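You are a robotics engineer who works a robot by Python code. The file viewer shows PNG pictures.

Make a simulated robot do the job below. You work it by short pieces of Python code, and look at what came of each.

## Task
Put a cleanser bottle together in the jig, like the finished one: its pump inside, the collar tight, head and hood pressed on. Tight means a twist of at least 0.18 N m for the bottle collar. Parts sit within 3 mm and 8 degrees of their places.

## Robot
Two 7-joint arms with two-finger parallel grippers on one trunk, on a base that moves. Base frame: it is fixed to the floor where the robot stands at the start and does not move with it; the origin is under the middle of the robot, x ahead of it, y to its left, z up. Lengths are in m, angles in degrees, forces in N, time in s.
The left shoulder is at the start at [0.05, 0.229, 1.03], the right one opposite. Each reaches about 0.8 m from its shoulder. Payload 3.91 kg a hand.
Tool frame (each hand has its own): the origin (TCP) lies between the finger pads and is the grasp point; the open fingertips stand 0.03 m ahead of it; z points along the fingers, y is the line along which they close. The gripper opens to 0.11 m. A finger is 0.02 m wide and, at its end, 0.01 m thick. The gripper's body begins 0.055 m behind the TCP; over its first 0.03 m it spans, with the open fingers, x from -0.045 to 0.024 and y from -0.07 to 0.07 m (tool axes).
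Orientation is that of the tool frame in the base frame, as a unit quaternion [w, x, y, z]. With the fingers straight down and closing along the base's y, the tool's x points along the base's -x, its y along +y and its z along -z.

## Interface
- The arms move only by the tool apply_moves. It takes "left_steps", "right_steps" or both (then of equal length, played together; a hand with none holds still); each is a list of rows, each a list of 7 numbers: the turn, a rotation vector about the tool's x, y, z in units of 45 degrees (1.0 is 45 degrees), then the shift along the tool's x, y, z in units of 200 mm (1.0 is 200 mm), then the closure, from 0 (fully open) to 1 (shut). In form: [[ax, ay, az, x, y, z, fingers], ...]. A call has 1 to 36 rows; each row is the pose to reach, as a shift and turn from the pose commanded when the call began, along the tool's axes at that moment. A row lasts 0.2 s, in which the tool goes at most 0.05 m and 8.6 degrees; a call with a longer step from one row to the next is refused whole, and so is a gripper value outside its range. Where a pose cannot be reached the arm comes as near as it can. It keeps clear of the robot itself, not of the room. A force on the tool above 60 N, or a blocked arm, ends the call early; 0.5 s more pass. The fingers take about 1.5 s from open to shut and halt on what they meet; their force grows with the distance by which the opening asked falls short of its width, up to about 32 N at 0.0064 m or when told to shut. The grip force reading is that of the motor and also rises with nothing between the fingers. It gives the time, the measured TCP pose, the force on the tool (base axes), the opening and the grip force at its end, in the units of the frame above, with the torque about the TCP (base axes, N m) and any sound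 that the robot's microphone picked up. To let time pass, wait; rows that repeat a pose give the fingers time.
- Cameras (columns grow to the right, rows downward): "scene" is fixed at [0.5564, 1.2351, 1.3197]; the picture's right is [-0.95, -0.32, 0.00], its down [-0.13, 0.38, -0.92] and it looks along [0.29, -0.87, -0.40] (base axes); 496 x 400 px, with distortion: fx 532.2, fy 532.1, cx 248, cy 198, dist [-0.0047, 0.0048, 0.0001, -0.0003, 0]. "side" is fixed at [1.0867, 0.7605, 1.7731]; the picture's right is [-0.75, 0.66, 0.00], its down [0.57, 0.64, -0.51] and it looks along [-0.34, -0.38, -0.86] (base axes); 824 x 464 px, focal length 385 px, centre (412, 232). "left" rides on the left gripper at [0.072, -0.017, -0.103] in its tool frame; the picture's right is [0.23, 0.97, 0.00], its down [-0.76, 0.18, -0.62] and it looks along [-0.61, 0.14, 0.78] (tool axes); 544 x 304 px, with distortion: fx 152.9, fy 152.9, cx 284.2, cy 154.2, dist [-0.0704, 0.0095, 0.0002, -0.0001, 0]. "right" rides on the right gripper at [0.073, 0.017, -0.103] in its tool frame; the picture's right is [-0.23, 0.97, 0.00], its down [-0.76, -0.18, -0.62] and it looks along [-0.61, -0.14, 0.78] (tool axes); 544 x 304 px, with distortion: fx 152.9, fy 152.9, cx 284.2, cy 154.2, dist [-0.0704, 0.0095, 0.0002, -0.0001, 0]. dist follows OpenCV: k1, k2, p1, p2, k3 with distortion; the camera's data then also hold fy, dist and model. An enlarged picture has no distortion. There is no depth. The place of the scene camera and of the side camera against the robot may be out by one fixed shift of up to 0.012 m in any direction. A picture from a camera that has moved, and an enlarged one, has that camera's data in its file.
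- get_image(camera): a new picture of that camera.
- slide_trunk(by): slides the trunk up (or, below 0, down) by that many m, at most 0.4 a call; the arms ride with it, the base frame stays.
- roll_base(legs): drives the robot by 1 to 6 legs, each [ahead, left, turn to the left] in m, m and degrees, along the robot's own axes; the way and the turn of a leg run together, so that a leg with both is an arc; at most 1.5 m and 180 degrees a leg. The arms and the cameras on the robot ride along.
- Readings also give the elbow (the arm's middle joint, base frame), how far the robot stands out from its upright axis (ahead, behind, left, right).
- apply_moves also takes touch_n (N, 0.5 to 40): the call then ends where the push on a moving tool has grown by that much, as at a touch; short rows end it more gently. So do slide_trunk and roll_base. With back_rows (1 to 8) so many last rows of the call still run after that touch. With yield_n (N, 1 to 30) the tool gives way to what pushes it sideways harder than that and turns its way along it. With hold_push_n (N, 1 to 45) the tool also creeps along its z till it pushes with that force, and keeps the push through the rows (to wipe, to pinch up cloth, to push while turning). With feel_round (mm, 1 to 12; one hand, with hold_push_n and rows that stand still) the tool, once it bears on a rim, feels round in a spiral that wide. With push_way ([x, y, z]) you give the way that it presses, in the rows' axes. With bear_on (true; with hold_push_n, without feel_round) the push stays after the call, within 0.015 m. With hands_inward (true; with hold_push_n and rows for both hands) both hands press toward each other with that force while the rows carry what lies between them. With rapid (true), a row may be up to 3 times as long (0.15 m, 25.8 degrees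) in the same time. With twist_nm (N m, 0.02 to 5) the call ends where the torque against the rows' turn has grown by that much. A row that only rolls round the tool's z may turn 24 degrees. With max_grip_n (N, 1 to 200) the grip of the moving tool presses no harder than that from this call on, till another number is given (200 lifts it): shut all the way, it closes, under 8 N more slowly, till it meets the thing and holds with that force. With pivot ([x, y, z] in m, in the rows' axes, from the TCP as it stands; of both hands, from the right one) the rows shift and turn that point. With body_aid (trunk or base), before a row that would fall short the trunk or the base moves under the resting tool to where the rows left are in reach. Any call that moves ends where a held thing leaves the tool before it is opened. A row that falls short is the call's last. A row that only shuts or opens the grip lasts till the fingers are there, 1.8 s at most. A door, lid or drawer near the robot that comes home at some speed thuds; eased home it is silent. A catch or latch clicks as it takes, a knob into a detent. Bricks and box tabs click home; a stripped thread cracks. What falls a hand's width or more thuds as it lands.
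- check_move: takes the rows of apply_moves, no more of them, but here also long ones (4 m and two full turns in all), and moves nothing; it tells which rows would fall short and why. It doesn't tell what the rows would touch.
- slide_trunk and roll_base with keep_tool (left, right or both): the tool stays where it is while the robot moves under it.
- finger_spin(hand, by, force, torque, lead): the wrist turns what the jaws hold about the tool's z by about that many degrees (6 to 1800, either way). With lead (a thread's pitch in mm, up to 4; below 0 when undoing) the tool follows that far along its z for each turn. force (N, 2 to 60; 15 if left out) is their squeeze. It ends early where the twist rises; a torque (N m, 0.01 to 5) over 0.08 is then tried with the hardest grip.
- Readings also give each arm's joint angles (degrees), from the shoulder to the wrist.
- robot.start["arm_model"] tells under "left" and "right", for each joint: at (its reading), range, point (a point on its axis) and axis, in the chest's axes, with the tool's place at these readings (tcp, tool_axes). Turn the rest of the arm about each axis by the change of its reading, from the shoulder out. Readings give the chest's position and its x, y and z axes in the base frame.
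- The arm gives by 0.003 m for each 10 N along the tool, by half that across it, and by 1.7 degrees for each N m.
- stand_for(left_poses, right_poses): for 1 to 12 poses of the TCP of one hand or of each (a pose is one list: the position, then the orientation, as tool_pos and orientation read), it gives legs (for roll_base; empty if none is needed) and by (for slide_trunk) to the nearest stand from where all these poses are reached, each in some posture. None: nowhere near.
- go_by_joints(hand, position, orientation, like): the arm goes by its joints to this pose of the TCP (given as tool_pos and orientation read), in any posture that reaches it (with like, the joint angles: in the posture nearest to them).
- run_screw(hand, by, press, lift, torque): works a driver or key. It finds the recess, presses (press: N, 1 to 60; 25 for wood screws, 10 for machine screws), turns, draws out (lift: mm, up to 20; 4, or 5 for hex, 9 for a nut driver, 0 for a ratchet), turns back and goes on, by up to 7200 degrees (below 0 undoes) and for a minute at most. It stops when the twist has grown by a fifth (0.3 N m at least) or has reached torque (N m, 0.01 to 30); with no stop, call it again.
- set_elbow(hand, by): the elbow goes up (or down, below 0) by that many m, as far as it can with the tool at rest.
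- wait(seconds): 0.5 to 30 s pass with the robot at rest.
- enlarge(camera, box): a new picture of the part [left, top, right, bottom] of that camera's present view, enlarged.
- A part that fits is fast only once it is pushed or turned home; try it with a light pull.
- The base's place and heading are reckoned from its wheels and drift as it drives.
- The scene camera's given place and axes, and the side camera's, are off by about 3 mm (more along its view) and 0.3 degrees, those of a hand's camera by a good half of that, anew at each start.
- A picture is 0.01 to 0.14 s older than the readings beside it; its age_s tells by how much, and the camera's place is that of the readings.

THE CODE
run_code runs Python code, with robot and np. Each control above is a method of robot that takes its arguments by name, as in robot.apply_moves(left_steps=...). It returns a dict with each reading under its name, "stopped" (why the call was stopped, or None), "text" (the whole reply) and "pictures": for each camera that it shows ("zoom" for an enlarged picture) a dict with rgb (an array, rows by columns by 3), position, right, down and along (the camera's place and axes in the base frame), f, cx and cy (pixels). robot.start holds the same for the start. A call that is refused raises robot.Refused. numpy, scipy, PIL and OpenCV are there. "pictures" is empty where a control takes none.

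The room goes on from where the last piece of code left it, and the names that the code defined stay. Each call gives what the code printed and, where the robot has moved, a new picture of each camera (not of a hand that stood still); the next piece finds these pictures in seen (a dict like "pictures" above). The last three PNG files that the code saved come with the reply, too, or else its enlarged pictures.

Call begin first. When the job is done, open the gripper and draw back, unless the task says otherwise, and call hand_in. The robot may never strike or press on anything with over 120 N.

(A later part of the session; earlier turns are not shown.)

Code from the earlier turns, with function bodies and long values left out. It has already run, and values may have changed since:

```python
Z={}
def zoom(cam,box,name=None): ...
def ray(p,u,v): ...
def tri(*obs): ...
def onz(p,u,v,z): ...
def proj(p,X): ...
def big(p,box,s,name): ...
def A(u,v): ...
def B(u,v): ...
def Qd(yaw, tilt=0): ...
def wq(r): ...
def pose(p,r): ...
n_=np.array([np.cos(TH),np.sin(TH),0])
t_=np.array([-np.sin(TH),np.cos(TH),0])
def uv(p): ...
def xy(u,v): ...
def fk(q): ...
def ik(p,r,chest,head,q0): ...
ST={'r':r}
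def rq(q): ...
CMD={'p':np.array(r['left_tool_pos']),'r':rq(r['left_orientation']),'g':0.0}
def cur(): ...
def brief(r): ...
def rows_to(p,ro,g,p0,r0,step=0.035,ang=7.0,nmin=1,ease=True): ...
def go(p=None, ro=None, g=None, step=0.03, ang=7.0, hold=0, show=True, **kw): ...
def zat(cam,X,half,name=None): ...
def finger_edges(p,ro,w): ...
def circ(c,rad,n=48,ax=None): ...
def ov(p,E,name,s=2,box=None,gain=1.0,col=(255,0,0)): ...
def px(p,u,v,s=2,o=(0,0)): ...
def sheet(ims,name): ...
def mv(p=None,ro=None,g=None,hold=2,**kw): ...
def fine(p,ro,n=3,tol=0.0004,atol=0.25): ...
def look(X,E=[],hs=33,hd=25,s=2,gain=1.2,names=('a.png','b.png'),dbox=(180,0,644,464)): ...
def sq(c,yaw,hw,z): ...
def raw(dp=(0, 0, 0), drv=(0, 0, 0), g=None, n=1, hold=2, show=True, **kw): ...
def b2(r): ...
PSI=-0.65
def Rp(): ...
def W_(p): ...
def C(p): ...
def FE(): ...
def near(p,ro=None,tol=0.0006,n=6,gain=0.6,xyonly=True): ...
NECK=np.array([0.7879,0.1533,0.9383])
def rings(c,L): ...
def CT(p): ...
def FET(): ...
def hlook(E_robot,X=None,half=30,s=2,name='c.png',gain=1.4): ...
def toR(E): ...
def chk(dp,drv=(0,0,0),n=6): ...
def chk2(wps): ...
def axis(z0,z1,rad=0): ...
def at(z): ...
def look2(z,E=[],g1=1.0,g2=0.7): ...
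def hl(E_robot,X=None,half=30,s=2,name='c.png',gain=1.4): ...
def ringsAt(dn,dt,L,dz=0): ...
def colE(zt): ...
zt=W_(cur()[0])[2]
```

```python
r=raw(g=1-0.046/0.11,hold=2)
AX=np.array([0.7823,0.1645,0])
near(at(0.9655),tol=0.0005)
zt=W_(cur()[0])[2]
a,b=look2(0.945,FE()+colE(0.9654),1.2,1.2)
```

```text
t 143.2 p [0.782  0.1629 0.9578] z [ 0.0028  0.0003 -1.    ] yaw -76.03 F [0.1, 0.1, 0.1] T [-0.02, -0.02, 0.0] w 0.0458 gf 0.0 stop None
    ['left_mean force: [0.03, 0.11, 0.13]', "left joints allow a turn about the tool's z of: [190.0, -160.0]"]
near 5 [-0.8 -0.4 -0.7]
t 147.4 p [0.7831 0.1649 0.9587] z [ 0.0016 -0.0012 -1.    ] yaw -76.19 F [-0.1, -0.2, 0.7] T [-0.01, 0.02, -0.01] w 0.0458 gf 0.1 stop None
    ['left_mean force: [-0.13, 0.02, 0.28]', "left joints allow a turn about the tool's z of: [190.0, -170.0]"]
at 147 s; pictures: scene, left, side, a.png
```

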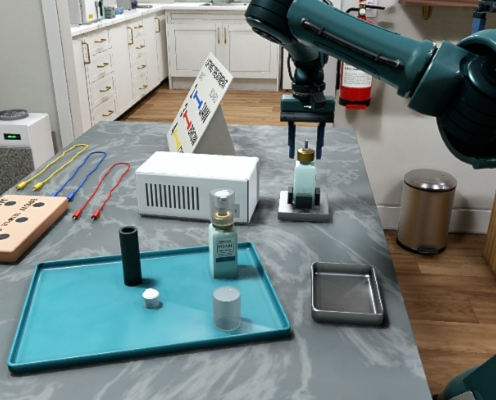

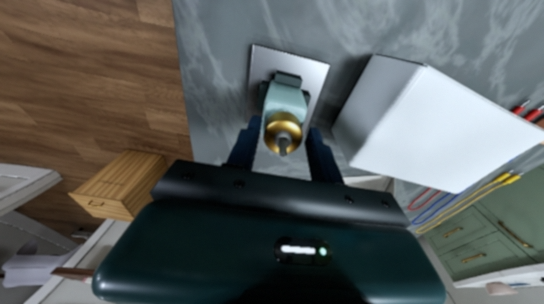

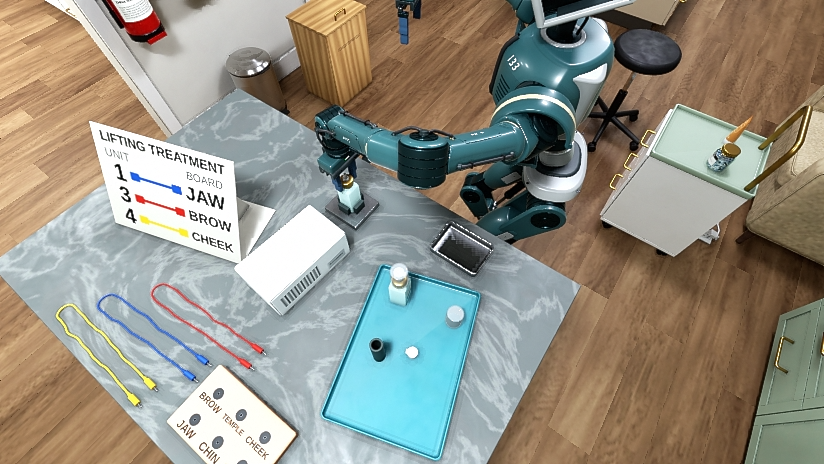

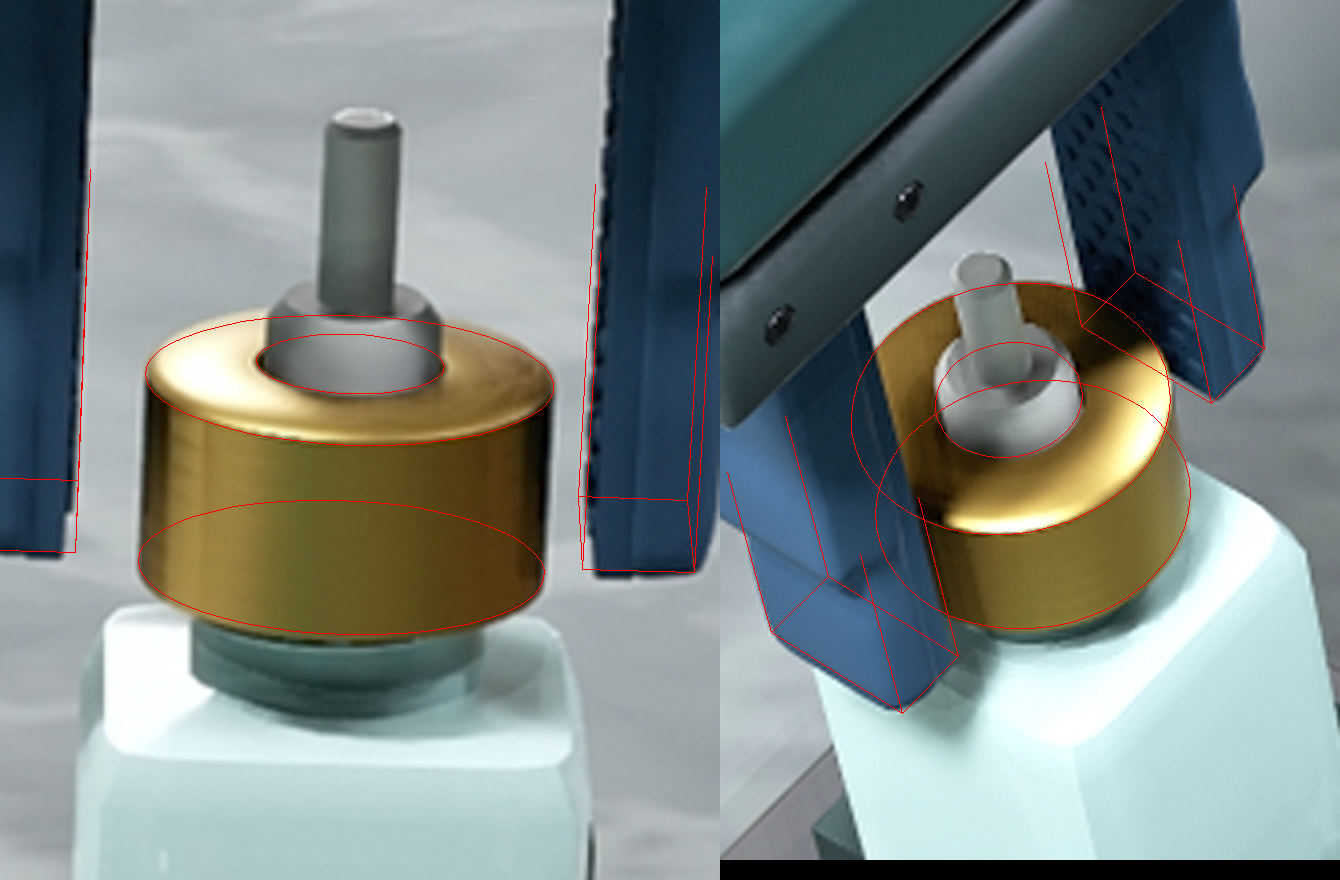

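```python
AX=np.array([0.7820,0.1645,0])
for i in range(8):
    e=at(0.9655)-cur()[0]
    if np.linalg.norm(e[:2])<0.0005 and abs(e[2])<0.0012: break
    raw(e*0.4,show=False)
print(i,e)
r=raw(g=1.0,hold=4,max_grip_n=15)
def turn(deg,dz=0.0,per=12,hold=2,g=None,**kw):
    g=CMD['g'] if g is None else g
    n=int(np.ceil(abs(deg)/per)); rows=[[0,0,deg/45*i/n,0,0,dz/0.2*i/n,g] for i in range(1,n+1)]; rows+=[rows[-1]]*hold
    r=robot.apply_moves(left_steps=rows,**kw); ST['r']=r; CMD['g']=g; brief(r); return r
r=turn(180,per=10,hold_push_n=3,twist_nm=0.12)
a,b=look2(0.945,colE(0.9654),1.2,1.2)
```

```text
7 [-0.0004  0.0006  0.0005]
t 154.9 p [0.7831 0.1634 0.9592] z [ 0.0016 -0.0012 -1.    ] yaw -76.19 F [-0.1, -1.0, 0.3] T [0.01, 0.01, 0.0] w 0.0364 gf 12.4 stop None
    ['left_mean force: [0.1, 0.09, 0.06]', "left joints allow a turn about the tool's z of: [190.0, -160.0]"]
t 159.1 p [0.7823 0.1641 0.9574] z [ 0.0028  0.0003 -1.    ] yaw 103.97 F [0.0, 0.5, 3.6] T [-0.01, 0.03, 0.04] w 0.0364 gf 12.7 stop None
    ['left_mean force: [-0.32, 0.5, 2.8]', "left joints allow a turn about the tool's z of: [10.0, -340.0]"]
at 159 s; pictures: scene, left, side, a.png
```

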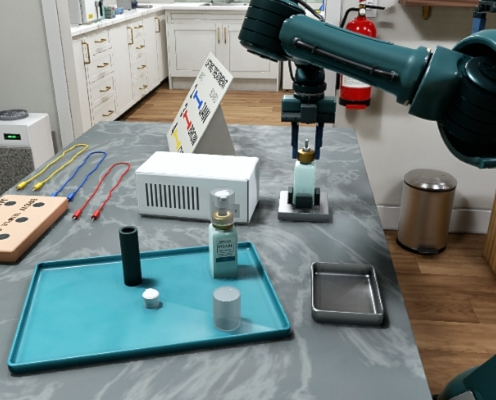

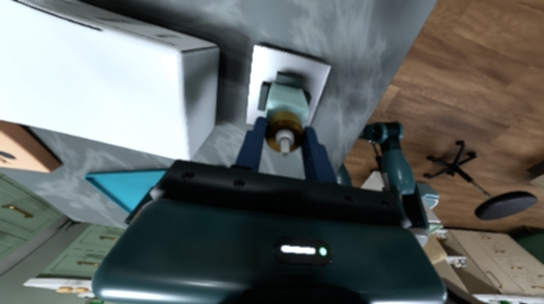

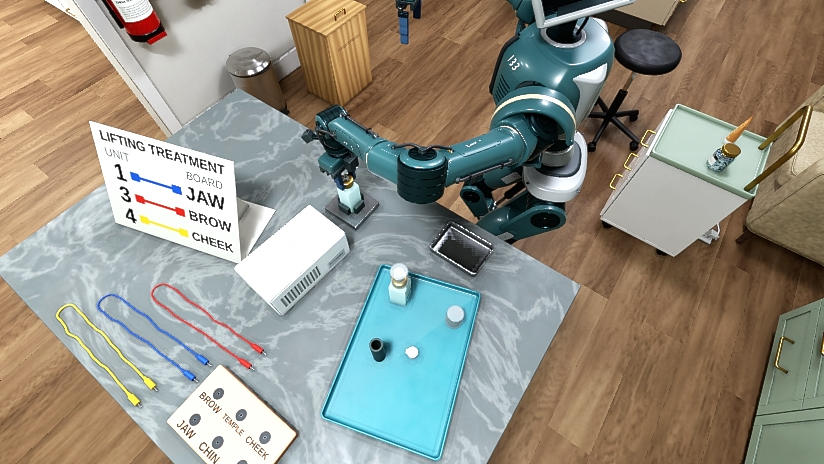

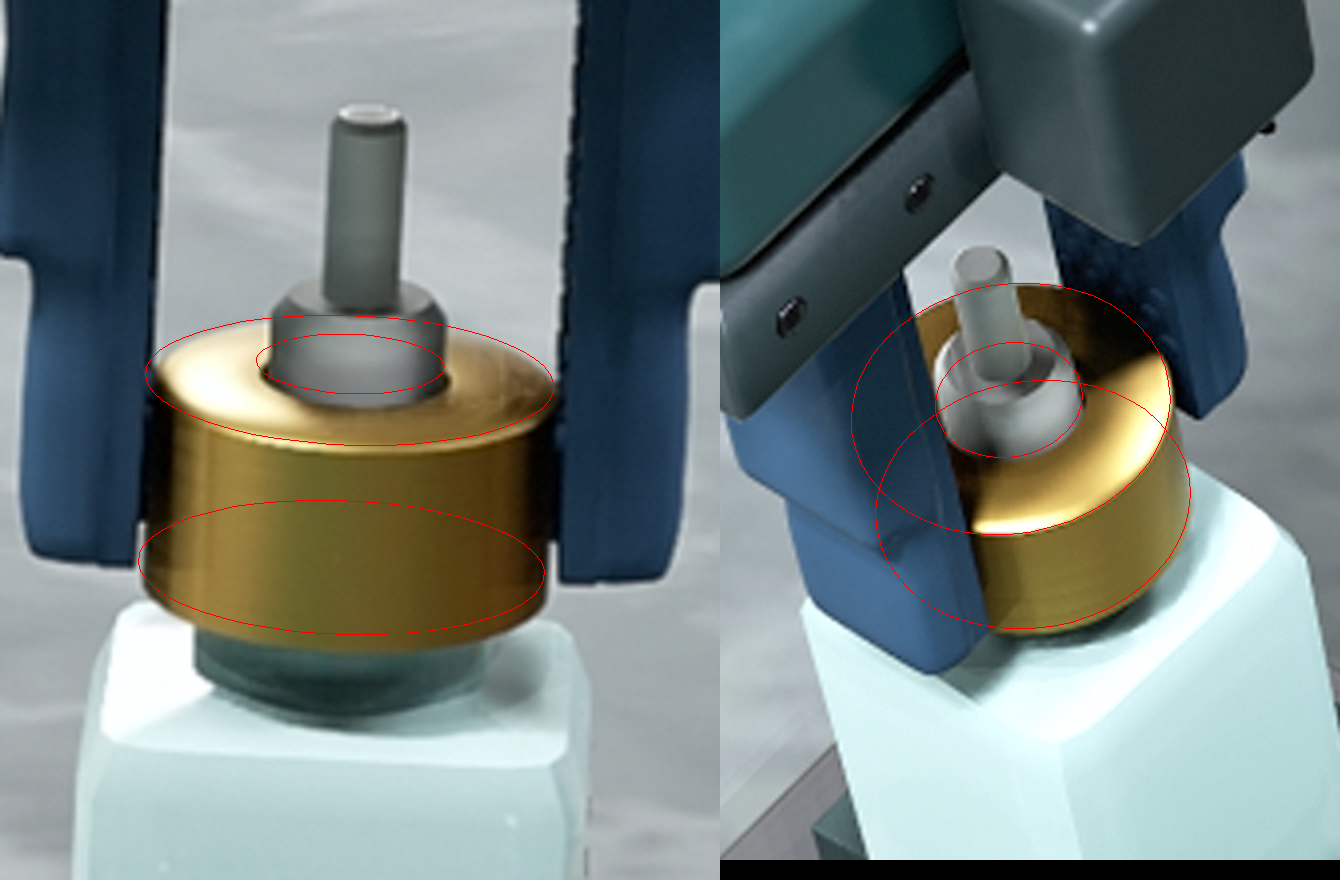

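```python
def stroke(deg=180,tw=0.10,grip=15):
    z0=cur()[0][2]
    raw(g=1-0.046/0.11,hold=1,show=False)
    turn(-deg,per=20)
    for i in range(5):
        e=np.array([AX[0],AX[1],z0])-cur()[0]
        if np.linalg.norm(e[:2])<0.0008 and abs(e[2])<0.0012: break
        raw(e*0.45,show=False)
    r=raw(g=1.0,hold=3,max_grip_n=grip)
    return turn(deg,per=8,hold_push_n=3,twist_nm=tw)
for k in range(2):
    r=stroke()
    if r['stopped']: break
a,b=look2(0.945,colE(0.9654-0.0058),1.2,1.2)
```

```text
t 162.3 p [0.7829 0.163  0.9568] z [ 0.0025  0.0032 -1.    ] yaw -75.94 F [0.2, 0.5, 0.1] T [0.01, -0.03, 0.01] w 0.0462 gf 0.1 stop None
    ['left_mean force: [0.1, -0.32, 0.13]', "left joints allow a turn about the tool's z of: [190.0, -160.0]"]
t 167.4 p [0.7812 0.1648 0.9569] z [ 0.0012  0.0016 -1.    ] yaw -76.19 F [0.1, 0.3, 0.5] T [-0.01, 0.02, 0.01] w 0.0364 gf 15.3 stop None
    ['left_mean force: [0.14, 0.23, -0.05]', "left joints allow a turn about the tool's z of: [190.0, -160.0]"]
t 172.6 p [0.7824 0.1644 0.956 ] z [ 0.0072 -0.0006 -1.    ] yaw 103.81 F [1.4, -0.6, 3.0] T [0.03, -0.17, 0.01] w 0.0364 gf 15.7 stop None
    ['left_mean force: [1.67, -0.78, 2.97]', "left joints allow a turn about the tool's z of: [10.0, -340.0]"]
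t 175.8 p [0.7813 0.1657 0.9547] z [ 0.0012  0.0016 -1.    ] yaw -76.19 F [-0.2, 0.2, -0.1] T [-0.03, 0.0, 0.0] w 0.0464 gf 0.0 stop None
    ['left_mean force: [-0.26, -0.2, -0.29]', "left joints allow a turn about the tool's z of: [190.0, -160.0]"]
t 181.0 p [0.7816 0.1637 0.9555] z [ 0.0028  0.0003 -1.    ] yaw -76.28 F [-0.4, 0.6, -0.1] T [-0.01, 0.0, 0.02] w 0.0359 gf 12.9 stop None
    ['left_mean force: [0.01, -0.06, 0.08]', "left joints allow a turn about the tool's z of: [190.0, -160.0]"]
t 186.2 p [0.7821 0.1639 0.9531] z [-0.0012 -0.0016 -1.    ] yaw 103.81 F [0.4, -0.7, 3.7] T [-0.02, -0.01, -0.01] w 0.0359 gf 12.4 stop None
    ['left_mean force: [0.44, -0.59, 1.95]', "left joints allow a turn about the tool's z of: [10.0, -340.0]"]
at 186 s; pictures: scene, left, side, a.png
```

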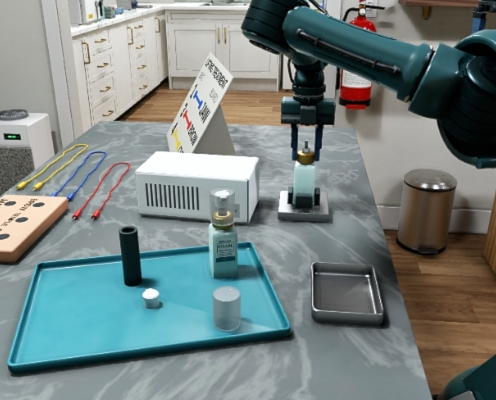

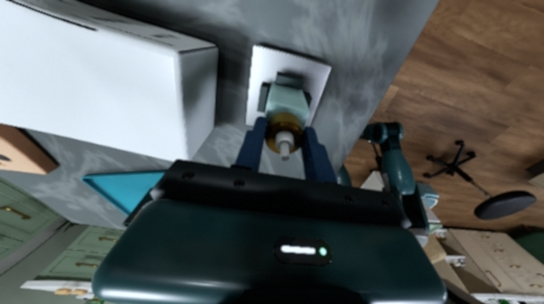

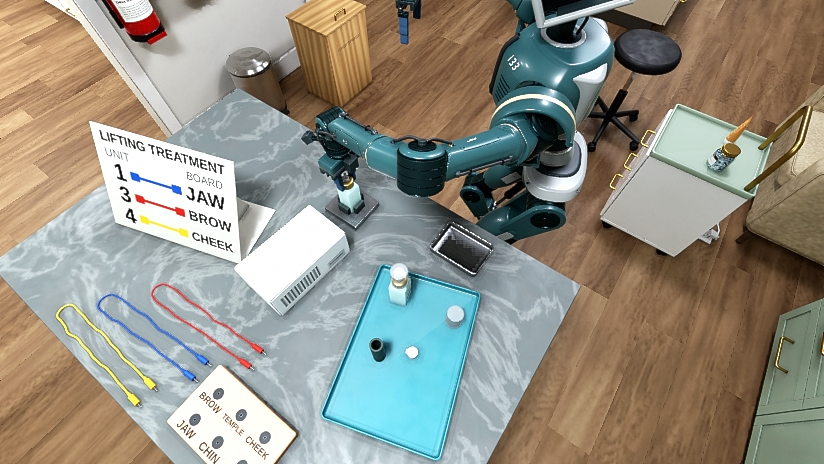

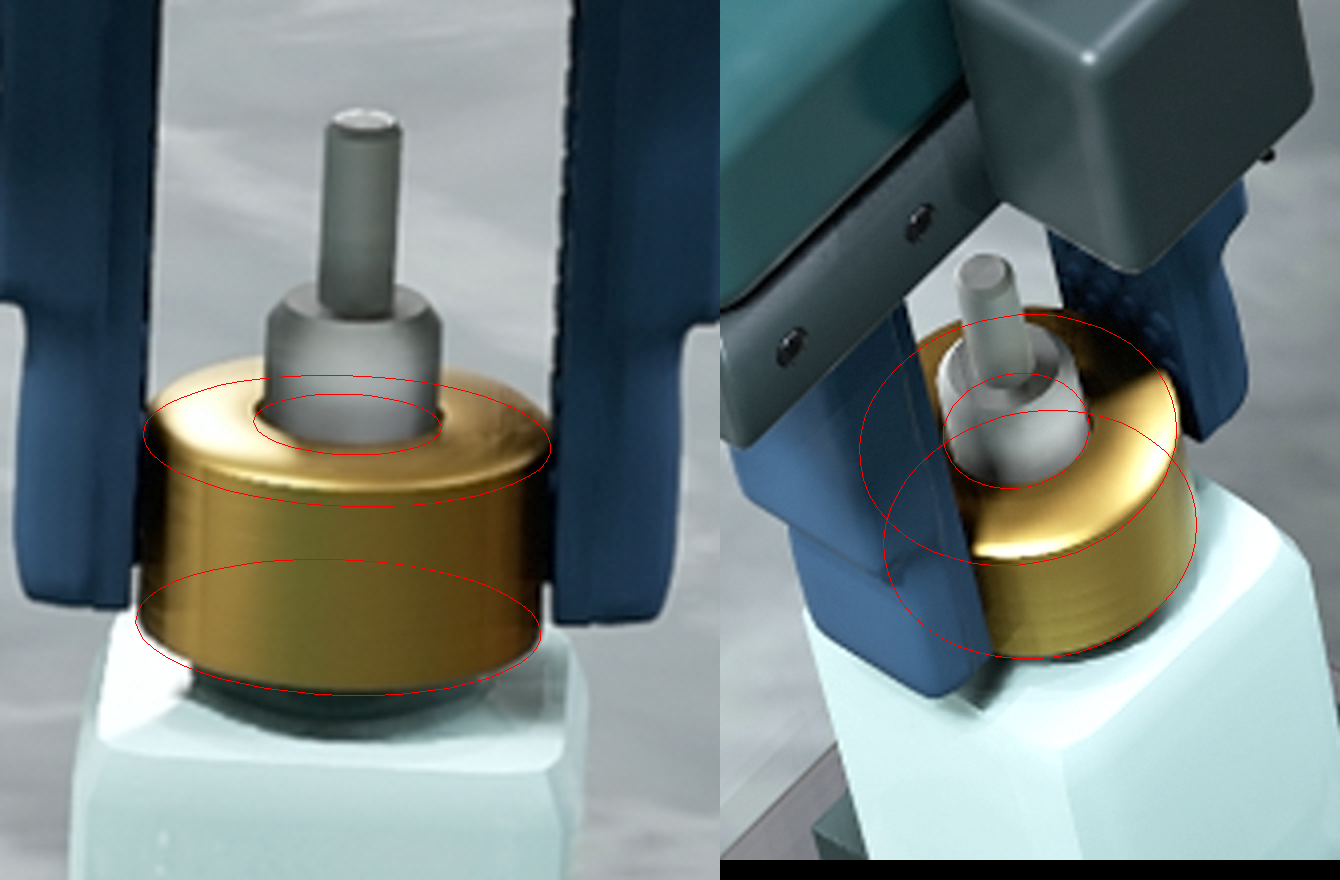

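```python
z0=cur()[0][2]
raw(g=1-0.046/0.11,hold=1,show=False)
turn(-250,per=20)
for i in range(6):
    e=np.array([AX[0],AX[1],z0])-cur()[0]
    if np.linalg.norm(e[:2])<0.0007 and abs(e[2])<0.0012: break
    raw(e*0.45,show=False)
r=raw(g=1.0,hold=3,max_grip_n=25)
for k in range(3):
    r=turn(80,per=4,hold_push_n=3,twist_nm=0.10)
    if r['stopped']: break
a,b=look2(0.945,colE(0.9654-0.0058),1.2,1.2)
```

```text
t 190.1 p [0.7813 0.1629 0.9513] z [ 0.0019 -0.0021 -1.    ] yaw -5.96 F [0.5, -0.3, 0.7] T [-0.02, 0.03, 0.0] w 0.0461 gf 0.0 stop None
    ['left_mean force: [0.1, 0.09, -0.28]', "left joints allow a turn about the tool's z of: [260.0, -90.0]"]
t 195.7 p [0.7823 0.1641 0.9529] z [ 0.  0. -1.] yaw -6.07 F [0.2, -1.1, 0.3] T [0.01, 0.0, 0.04] w 0.0355 gf 24.8 stop None
    ['left_mean force: [0.16, 0.49, 0.19]', "left joints allow a turn about the tool's z of: [260.0, -90.0]"]
t 200.3 p [0.7824 0.1639 0.9518] z [ 0.0028  0.0001 -1.    ] yaw -86.19 F [0.2, -0.8, 2.8] T [0.01, 0.0, 0.04] w 0.0355 gf 24.8 stop None
    ['left_mean force: [0.41, -0.04, 2.92]', "left joints allow a turn about the tool's z of: [180.0, -170.0]"]
t 204.9 p [0.7828 0.1637 0.9503] z [ 0.0025 -0.0037 -1.    ] yaw -165.99 F [0.5, 0.3, 3.1] T [0.01, 0.01, 0.08] w 0.0355 gf 25.0 stop None
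    ['left_mean force: [0.43, -0.13, 3.0]', "left joints allow a turn about the tool's z of: [100.0, -250.0]"]
t 207.1 p [0.7827 0.1639 0.9502] z [ 0.0017 -0.0041 -1.    ] yaw 171.51 F [0.6, -0.2, 0.8] T [0.01, -0.02, -0.03] w 0.0355 gf 25.8 stop stopped in row 7 (left hand): the torque grew by the amount asked; the commanded pose is now the measured one
    ["left joints allow a turn about the tool's z of: [70.0, -280.0]", 'stopped in row 7 (left hand): the torque grew by the amount asked; the commanded pose is now the measured one']
at 207 s; pictures: scene, left, side, a.png
```

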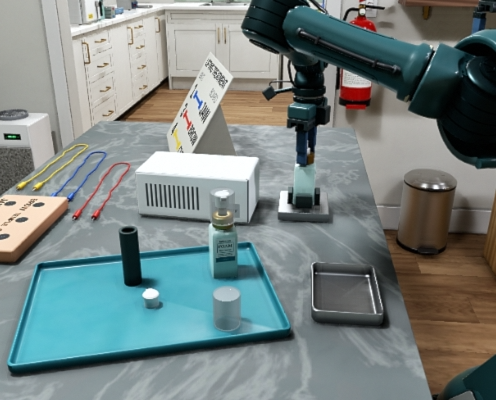

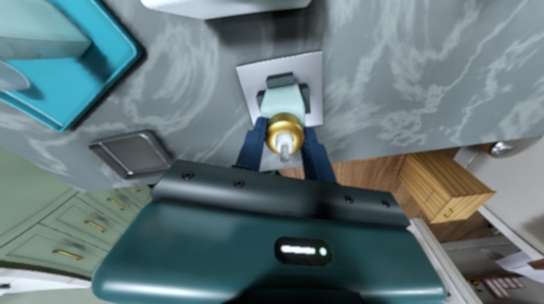

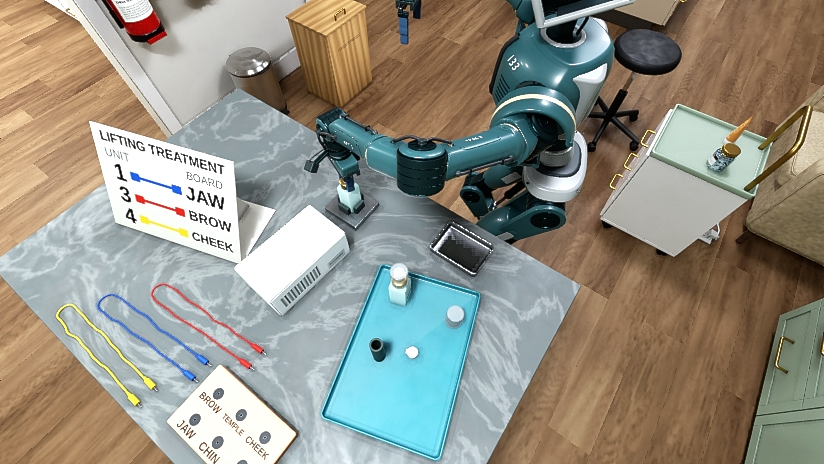

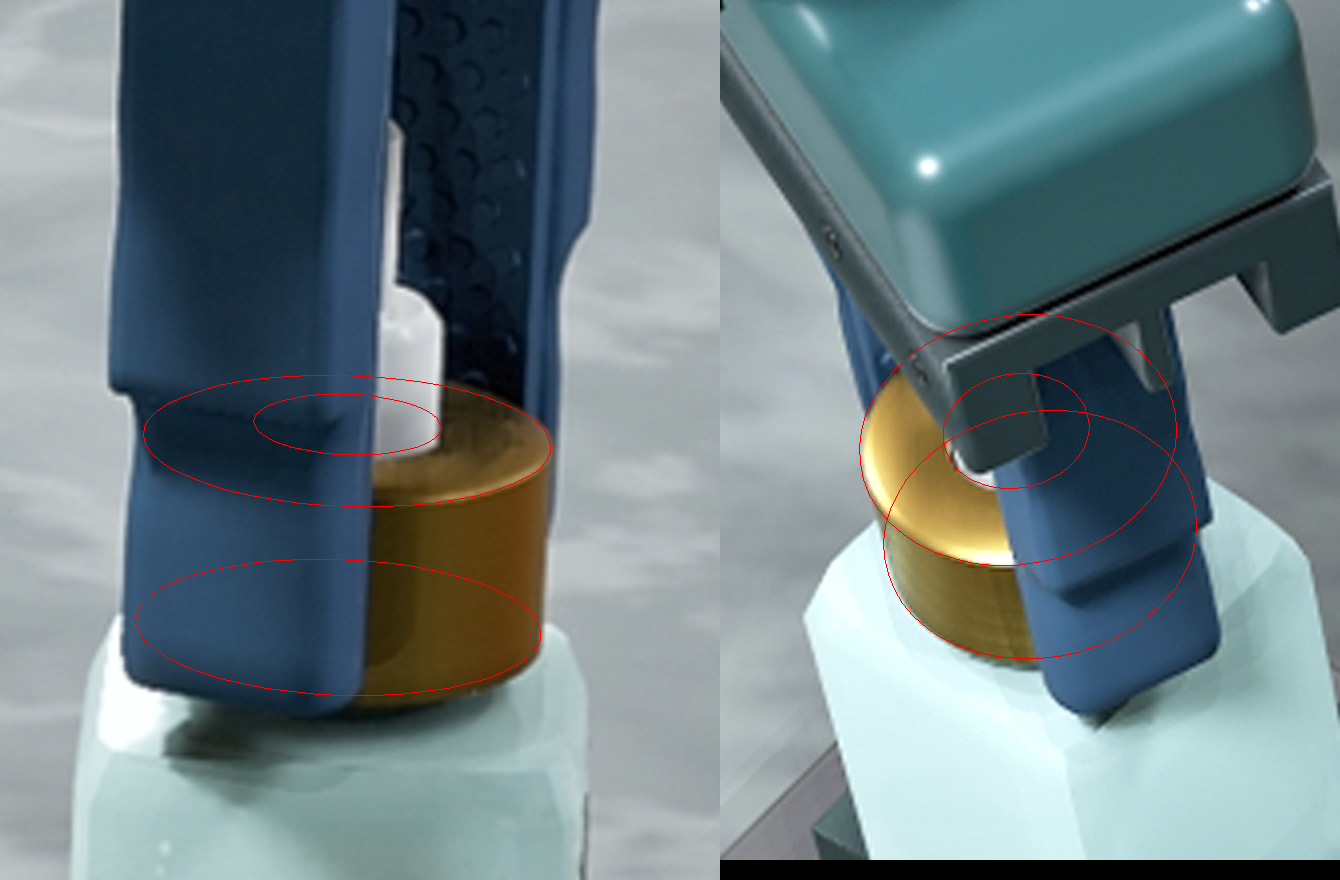

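```python
def meanT(n=4):
    T=[]
    for i in range(n):
        r=robot.wait(seconds=0.5); T.append(r['left_wrist_torque']+r['left_wrist_force']); ST['r']=r
    return np.mean(T,0)
def yaw():
    M=cur()[1].as_matrix(); return round(np.degrees(np.arctan2(-M[0,1],M[1,1])),2)
print(meanT(),yaw())
for k in range(20):
    r=robot.apply_moves(left_steps=[[0,0,1/45,0,0,0,1.0]]+[[0,0,2/45,0,0,0,1.0]]*3); ST['r']=r
    t1=r['left_wrist_torque'][2]; T=meanT(3); print(k,yaw(),t1,T.round(3),[l for l in r['text'].split('\n') if 'sound' in l or 'hear' in l])
    if T[2]>=0.25 or r['stopped']: break
```

```text
[ 0.0125  0.025  -0.0025 -0.325  -0.1    -0.05  ] 171.62
0 169.9 0.13 [ 0.01   0.017  0.063 -0.467  0.033  0.2  ] []
1 167.94 0.11 [ 0.007 -0.003  0.07  -0.7    0.067  0.133] []
2 165.86 0.15 [ 0.003 -0.007  0.077 -0.133 -0.2   -0.933] []
3 163.9 0.12 [-0.01   0.     0.087 -0.467  0.433 -0.033] []
4 161.7 0.12 [ 0.14   0.03   0.083 -0.867  1.633 -0.1  ] []
5 159.96 0.12 [-0.04   0.133  0.083 -2.033 -1.167  0.067] []
6 157.74 0.13 [ 0.007  0.     0.097 -0.233  0.133 -0.333] []
7 155.99 0.23 [0.013 0.003 0.137 0.    0.067 0.   ] []
8 153.98 0.24 [-0.017  0.007  0.12  -0.867 -0.233  0.333] []
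9 151.76 0.26 [-0.01   0.01   0.14   0.4    0.367 -0.4  ] []
10 149.73 0.28 [-0.003 -0.01   0.18  -0.1    0.2    2.8  ] []
11 147.7 0.23 [ 0.01  -0.027  0.163 -0.767 -0.033  0.433] []
12 145.7 0.3 [-0.007  0.037  0.177 -0.133  0.067 -0.133] []
13 143.64 0.27 [-0.007  0.037  0.143 -0.6    0.133 -0.5  ] []
14 141.72 0.31 [ 0.     0.     0.187 -0.033  0.1   -0.033] []
15 139.87 0.34 [ 0.01   0.     0.19   0.     0.067 -0.333] []
16 137.8 0.39 [ 0.01   0.013  0.217 -0.167  0.2    0.1  ] []
17 135.95 0.4 [ 0.027 -0.007  0.217 -0.1   -0.    -0.467] []
18 133.95 0.43 [ 0.013 -0.033  0.217 -0.433  0.033 -0.333] []
19 131.84 0.4 [ 0.    -0.007  0.233 -0.4    0.133 -0.4  ] []
at 258 s; pictures: scene, left, side
```

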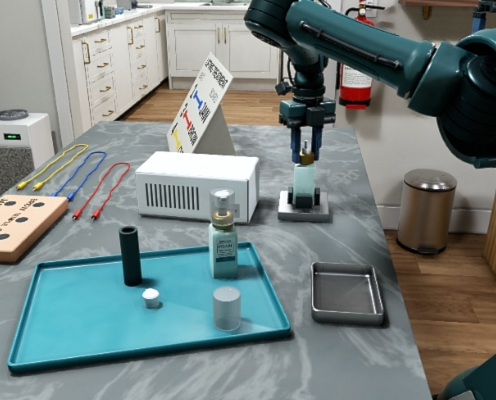

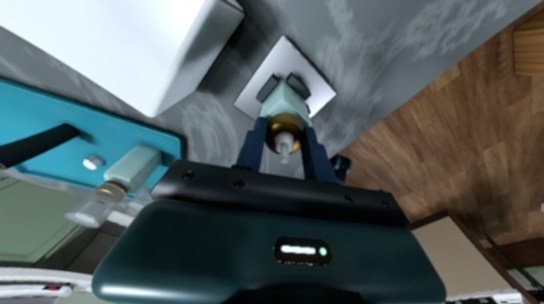

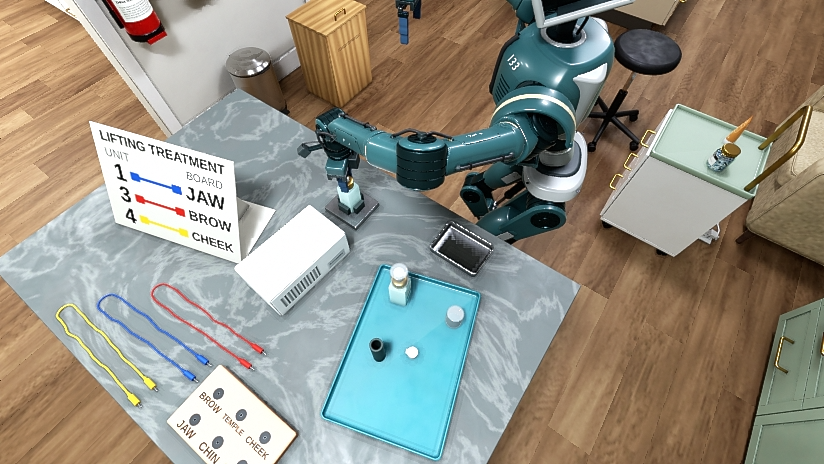

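```python
print(ST['r']['text'])
r=raw(g=1-0.05/0.11,hold=2)
r=raw((0,0,0.09),n=6)
r=turn(-150,per=20)
a,b=look2(0.95,rings(NECK,[(0.0185,0.9257),(0.0085,0.9452),(0.0035,0.9735)]),1.2,1.0)
HE=np.array([0.9381,0.5949,0])
a=zat('scene',(HE[0],HE[1],0.82),33,'hs'); b=zat('side',(HE[0],HE[1],0.83),20,'hd')
E=rings(HE,[(0.012,0.811),(0.0115,0.8318),(0.013,0.830)])
sheet([ov(a,E,None,4,(170,120,330,280),0.7),ov(b,E,None,3,(300,120,520,350),0.5)],'b.png')
```

```text
clock: 257.6
left_tool_pos: [0.7831, 0.1647, 0.9505]
left_orientation: [0.002, 0.913, -0.408, -0.001]
left_wrist_force: [-0.5, 0.2, -0.1]
left_mean force: [-0.17, -0.05, -0.04]
left_wrist_torque: [0.03, 0.01, 0.16]
left_width: 0.0355
left_finger_force: 25.1
left_joint angles: [-58.3, 130.8, 43.4, 95.7, 109.5, -67.7, -137.4]
left_elbow: [0.7699, 0.4439, 1.2473]
right_tool_pos: [0.4186, 0.0085, 1.1726]
right_orientation: [0.0, 0.474, 0.881, 0.0]
right_wrist_force: [-0.3, -0.2, 0.7]
right_mean force: [0.08, 0.06, 0.12]
right_wrist_torque: [-0.01, 0.03, -0.01]
right_width: 0.11
right_finger_force: 0.1
right_joint angles: [105.6, 23.5, -69.9, 93.9, -72.4, 114.5, -103.2]
right_elbow: [0.157, -0.0656, 1.2325]
trunk travel left (down, up): [-0.368, 0.135]
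robot x, y, heading: [0.257, 0.3962, -56.6]
stands out: [0.578, 0.295, 0.529, 0.403]
chest position: [0.2581, 0.393, 1.1481]
chest axes: [[0.5522, -0.8337, 0.0], [0.8337, 0.5522, 0.0], [0.0, 0.0, 1.0]]
t 258.6 p [0.7831 0.1647 0.9505] z [-0.0045 -0.0002 -1.    ] yaw 131.33 F [-0.1, -0.3, -0.4] T [0.02, -0.02, 0.01] w 0.0502 gf 0.0 stop None
    ['left_mean force: [0.29, 0.04, 0.06]', "left joints allow a turn about the tool's z of: [30.0, -320.0]"]
t 260.3 p [0.7844 0.1638 1.0402] z [-0.0045 -0.0002 -1.    ] yaw 131.33 F [0.1, 0.4, 0.1] T [0.01, -0.04, 0.0] w 0.0502 gf 0.1 stop None
    ['left_mean force: [0.04, 0.3, 0.38]', "left joints allow a turn about the tool's z of: [30.0, -320.0]"]
t 262.4 p [0.7822 0.1658 1.0406] z [ 0.0018 -0.0041 -1.    ] yaw -78.23 F [-0.1, -0.6, 0.6] T [0.01, 0.03, 0.0] w 0.0502 gf 0.1 stop None
    ['left_mean force: [0.06, -0.38, -0.24]', "left joints allow a turn about the tool's z of: [180.0, -170.0]"]
at 262 s; pictures: scene, left, side, a.png, b.png
```

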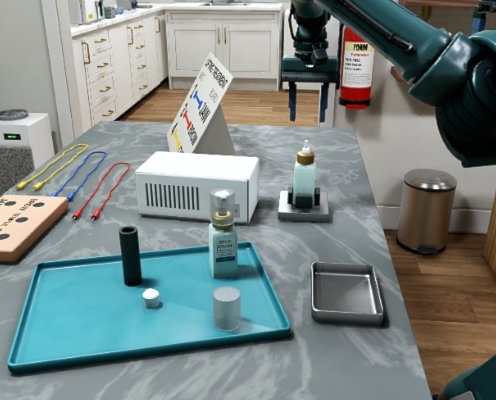

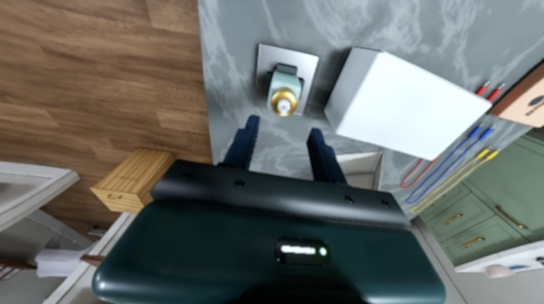

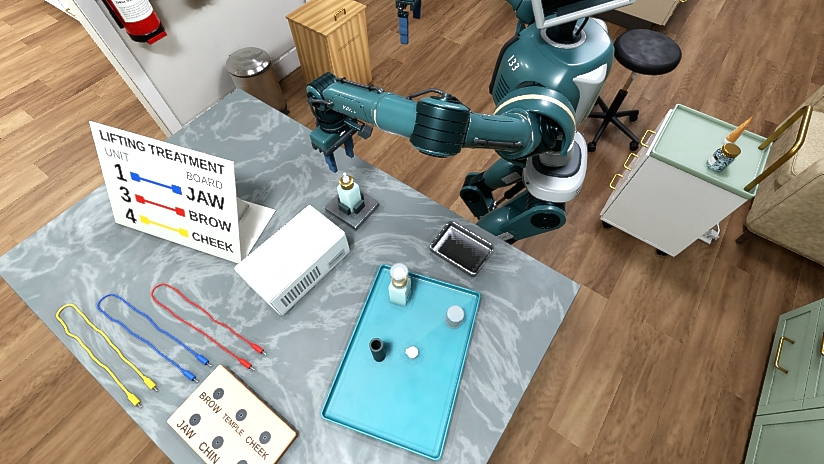

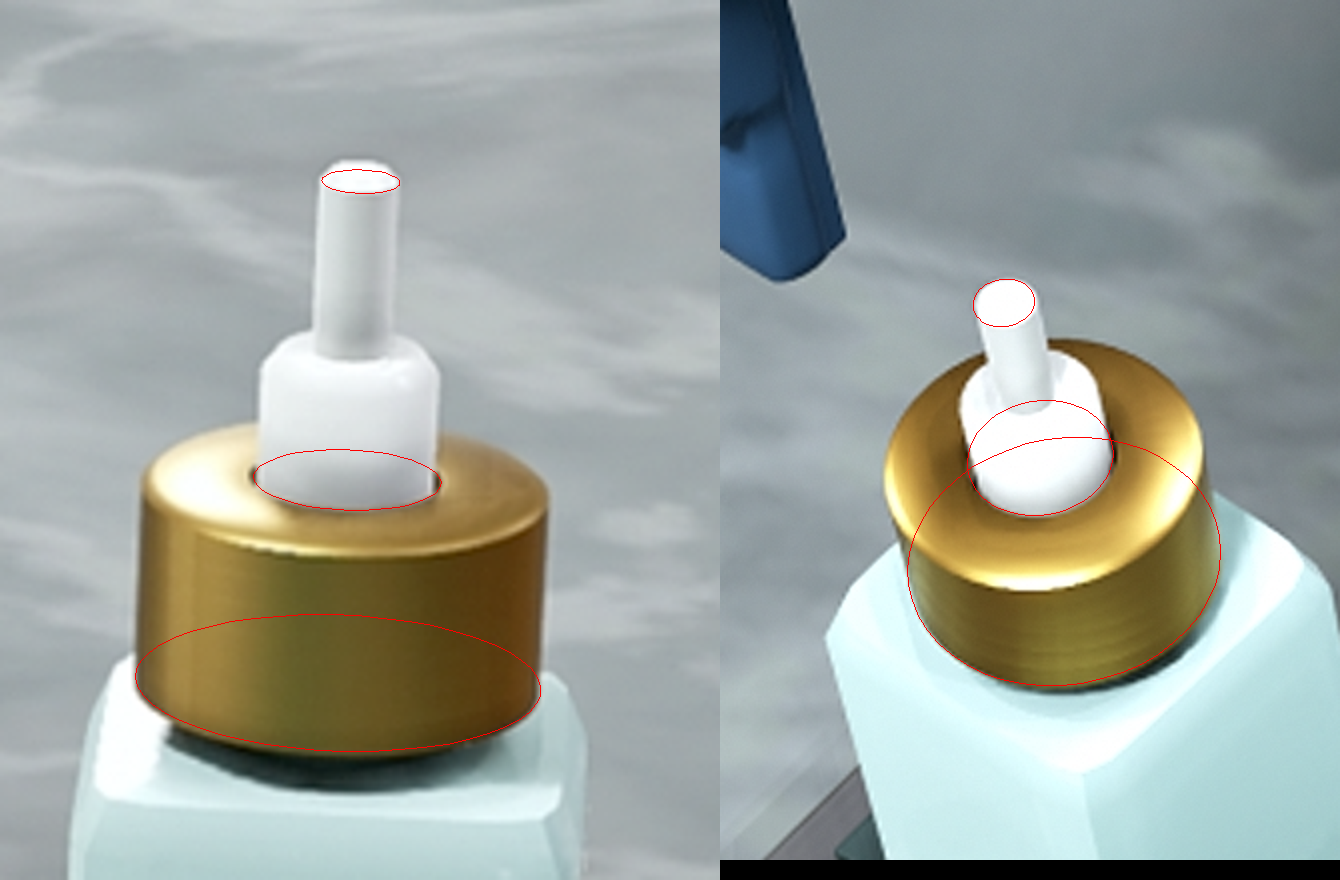

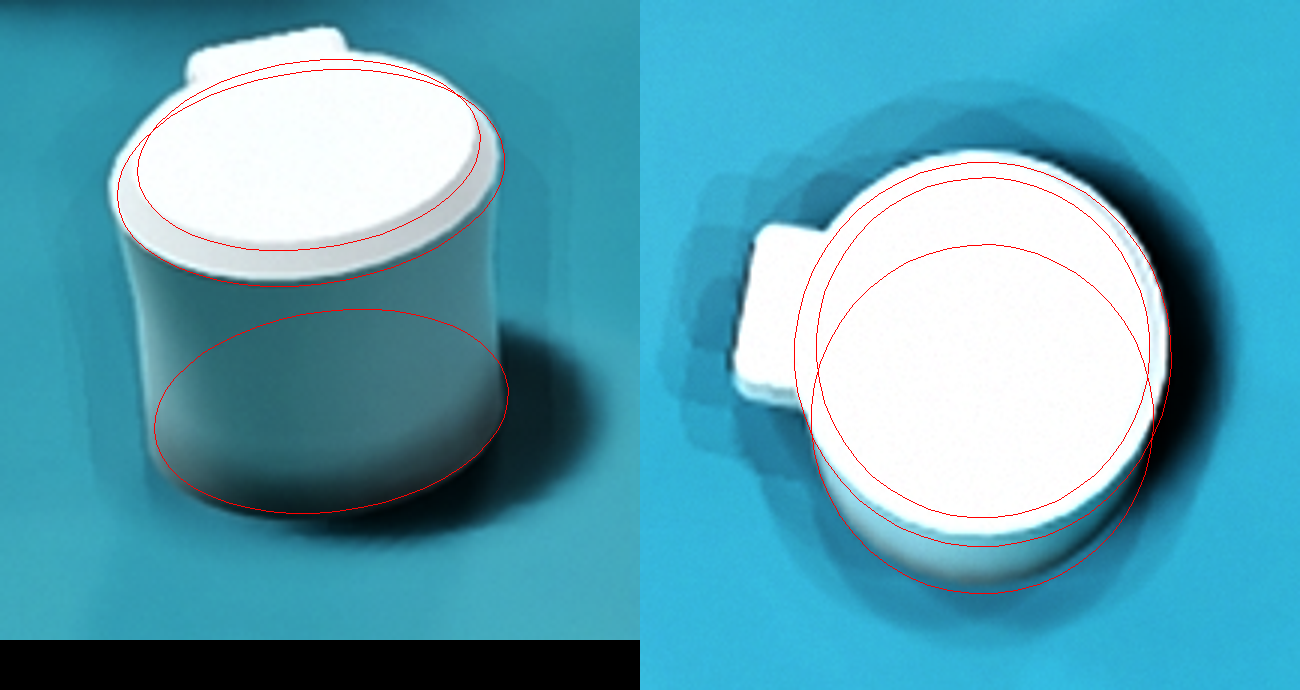

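```python
hd=Z['hd']
def Hd(u,v,z): return onz(hd,300+(u-640)/3-.5,120+v/3-.5,z)
p1=Hd(759,227,0.8305); p2=Hd(735,380,0.8305); cc=Hd(980,343,0.830); m=(p1+p2)/2-cc
print(cc,np.degrees(np.arctan2(m[1],m[0])),np.linalg.norm(m),np.degrees(np.arctan2(*(p2-p1)[[1,0]]))-90,np.linalg.norm(p2-p1))
NZ=float(np.degrees(np.arctan2(m[1],m[0])))
HE=np.array([0.9381,0.5944,0]); YH=NZ-PSI
LO=np.array([0.0016,-0.0003,-0.0003])
w1=(C((0.92,0.42,1.06)),Qd(-62)); w2=(CT((HE[0],HE[1],1.02)),Qd(YH)); w3=(CT((HE[0],HE[1],0.87)),Qd(YH))
t=chk2([w1,w2,w3])
if t.startswith('every'):
    r=mv(*w1,1-0.04/0.11); r=mv(*w2)
    r=mv(CT((HE[0],HE[1],0.93)),Qd(YH),step=0.02); print(r['left_elbow'])
```

```text
[0.9378 0.5943 0.83  ] -50.582720990941304 0.016297285429952756 -50.11448073258531 0.01049798423693583
every row is in reach
t 265.0 p [0.9104 0.4328 1.0513] z [-0.0021 -0.0034 -1.    ] yaw -62.26 F [1.1, 0.1, -0.6] T [0.02, -0.01, 0.02] w 0.0402 gf 0.0 stop None
    ['left_mean force: [0.42, 0.85, 0.2]', "left joints allow a turn about the tool's z of: [160.0, -210.0]"]
    q [26.8, 106.8, -25.3, 93.4, 105.3, -91.4, -9.5] ch [0.2572, 0.3914, 1.1489]
t 266.6 p [0.9266 0.6053 1.0168] z [-0.0028  0.0035 -1.    ] yaw -49.95 F [0.5, -0.6, -0.1] T [0.02, 0.02, -0.01] w 0.0402 gf 0.1 stop None
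    ['left_mean force: [-0.23, 0.47, 0.22]', "left joints allow a turn about the tool's z of: [150.0, -220.0]"]
    q [42.8, 122.0, -63.1, 86.2, 114.4, -77.5, -26.2] ch [0.2572, 0.3914, 1.1489]
t 268.1 p [0.9266 0.6074 0.9198] z [ 0.0054 -0.0025 -1.    ] yaw -49.9 F [-0.9, 0.2, -0.2] T [-0.01, -0.03, 0.01] w 0.0402 gf 0.2 stop None
    ['left_mean force: [0.09, 0.37, -0.54]', "left joints allow a turn about the tool's z of: [150.0, -220.0]"]
    q [44.2, 116.6, -76.8, 87.4, 112.3, -62.9, -25.5] ch [0.257, 0.3916, 1.1489]
[0.6716, 0.7019, 1.2409]
at 268 s; pictures: scene, left, side
```

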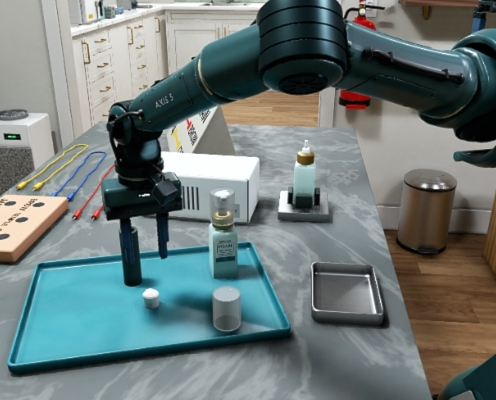

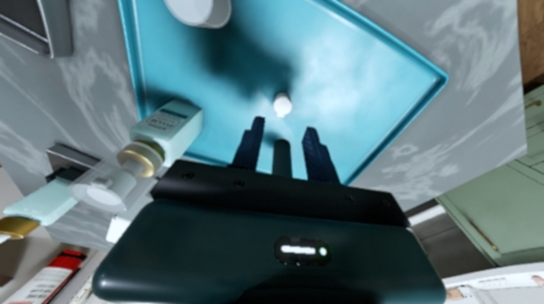

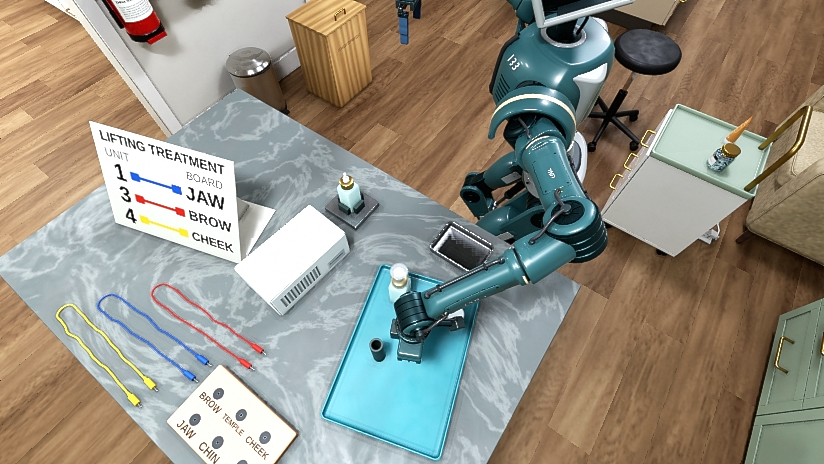

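```python
P,Ro=cur()
tg=CT((HE[0],HE[1],0.868))
r=raw(tg-P,n=6,touch_n=3)
def near(p,ro=None,tol=0.0006,n=8,gain=0.45):
    for i in range(n+1):
        P,Ro=cur(); e=np.array(p)-P; ee=np.linalg.norm(e[:2])
        v=np.zeros(3) if ro is None else np.degrees((ro*Ro.inv()).as_rotvec())
        if (ee<tol and abs(e[2])<0.0013 and np.linalg.norm(v)<0.55) or i==n: break
        raw(e*gain,v*0.6 if np.linalg.norm(v)>=0.55 else (0,0,0),show=False,hold=2)
    print('near',i,((np.array(p)-cur()[0])*1000).round(1)); brief(ST['r'])
near(tg,Qd(YH))
E=rings(HE,[(0.0115,0.8318),(0.012,0.811)])
a=zat('scene',(HE[0],HE[1],0.84),36,'ls'); ov(a,FET()+E,'a.png',2,None,1.2)
P,Ro=cur(); p=hl(finger_edges(P,Ro,ST['r']['left_width'])+toR(E),half=32)
```

```text
t 271.0 p [0.9239 0.609  0.8628] z [ 0.0054 -0.0025 -1.    ] yaw -49.9 F [-0.1, -0.1, 0.1] T [0.02, 0.01, 0.0] w 0.0402 gf 0.0 stop None
    ['left_mean force: [-0.16, -0.61, 0.04]', "left joints allow a turn about the tool's z of: [150.0, -220.0]"]
near 8 [ 0.2  0.1 -0.7]
t 276.7 p [0.9253 0.6075 0.8615] z [ 0.0054 -0.0025 -1.    ] yaw -49.9 F [-0.7, -0.2, -0.2] T [0.02, 0.01, -0.01] w 0.0402 gf 0.0 stop None
    ['left_mean force: [0.45, -0.02, 0.09]', "left joints allow a turn about the tool's z of: [150.0, -220.0]"]
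at 277 s; pictures: scene, left, side, a.png, c.png
```

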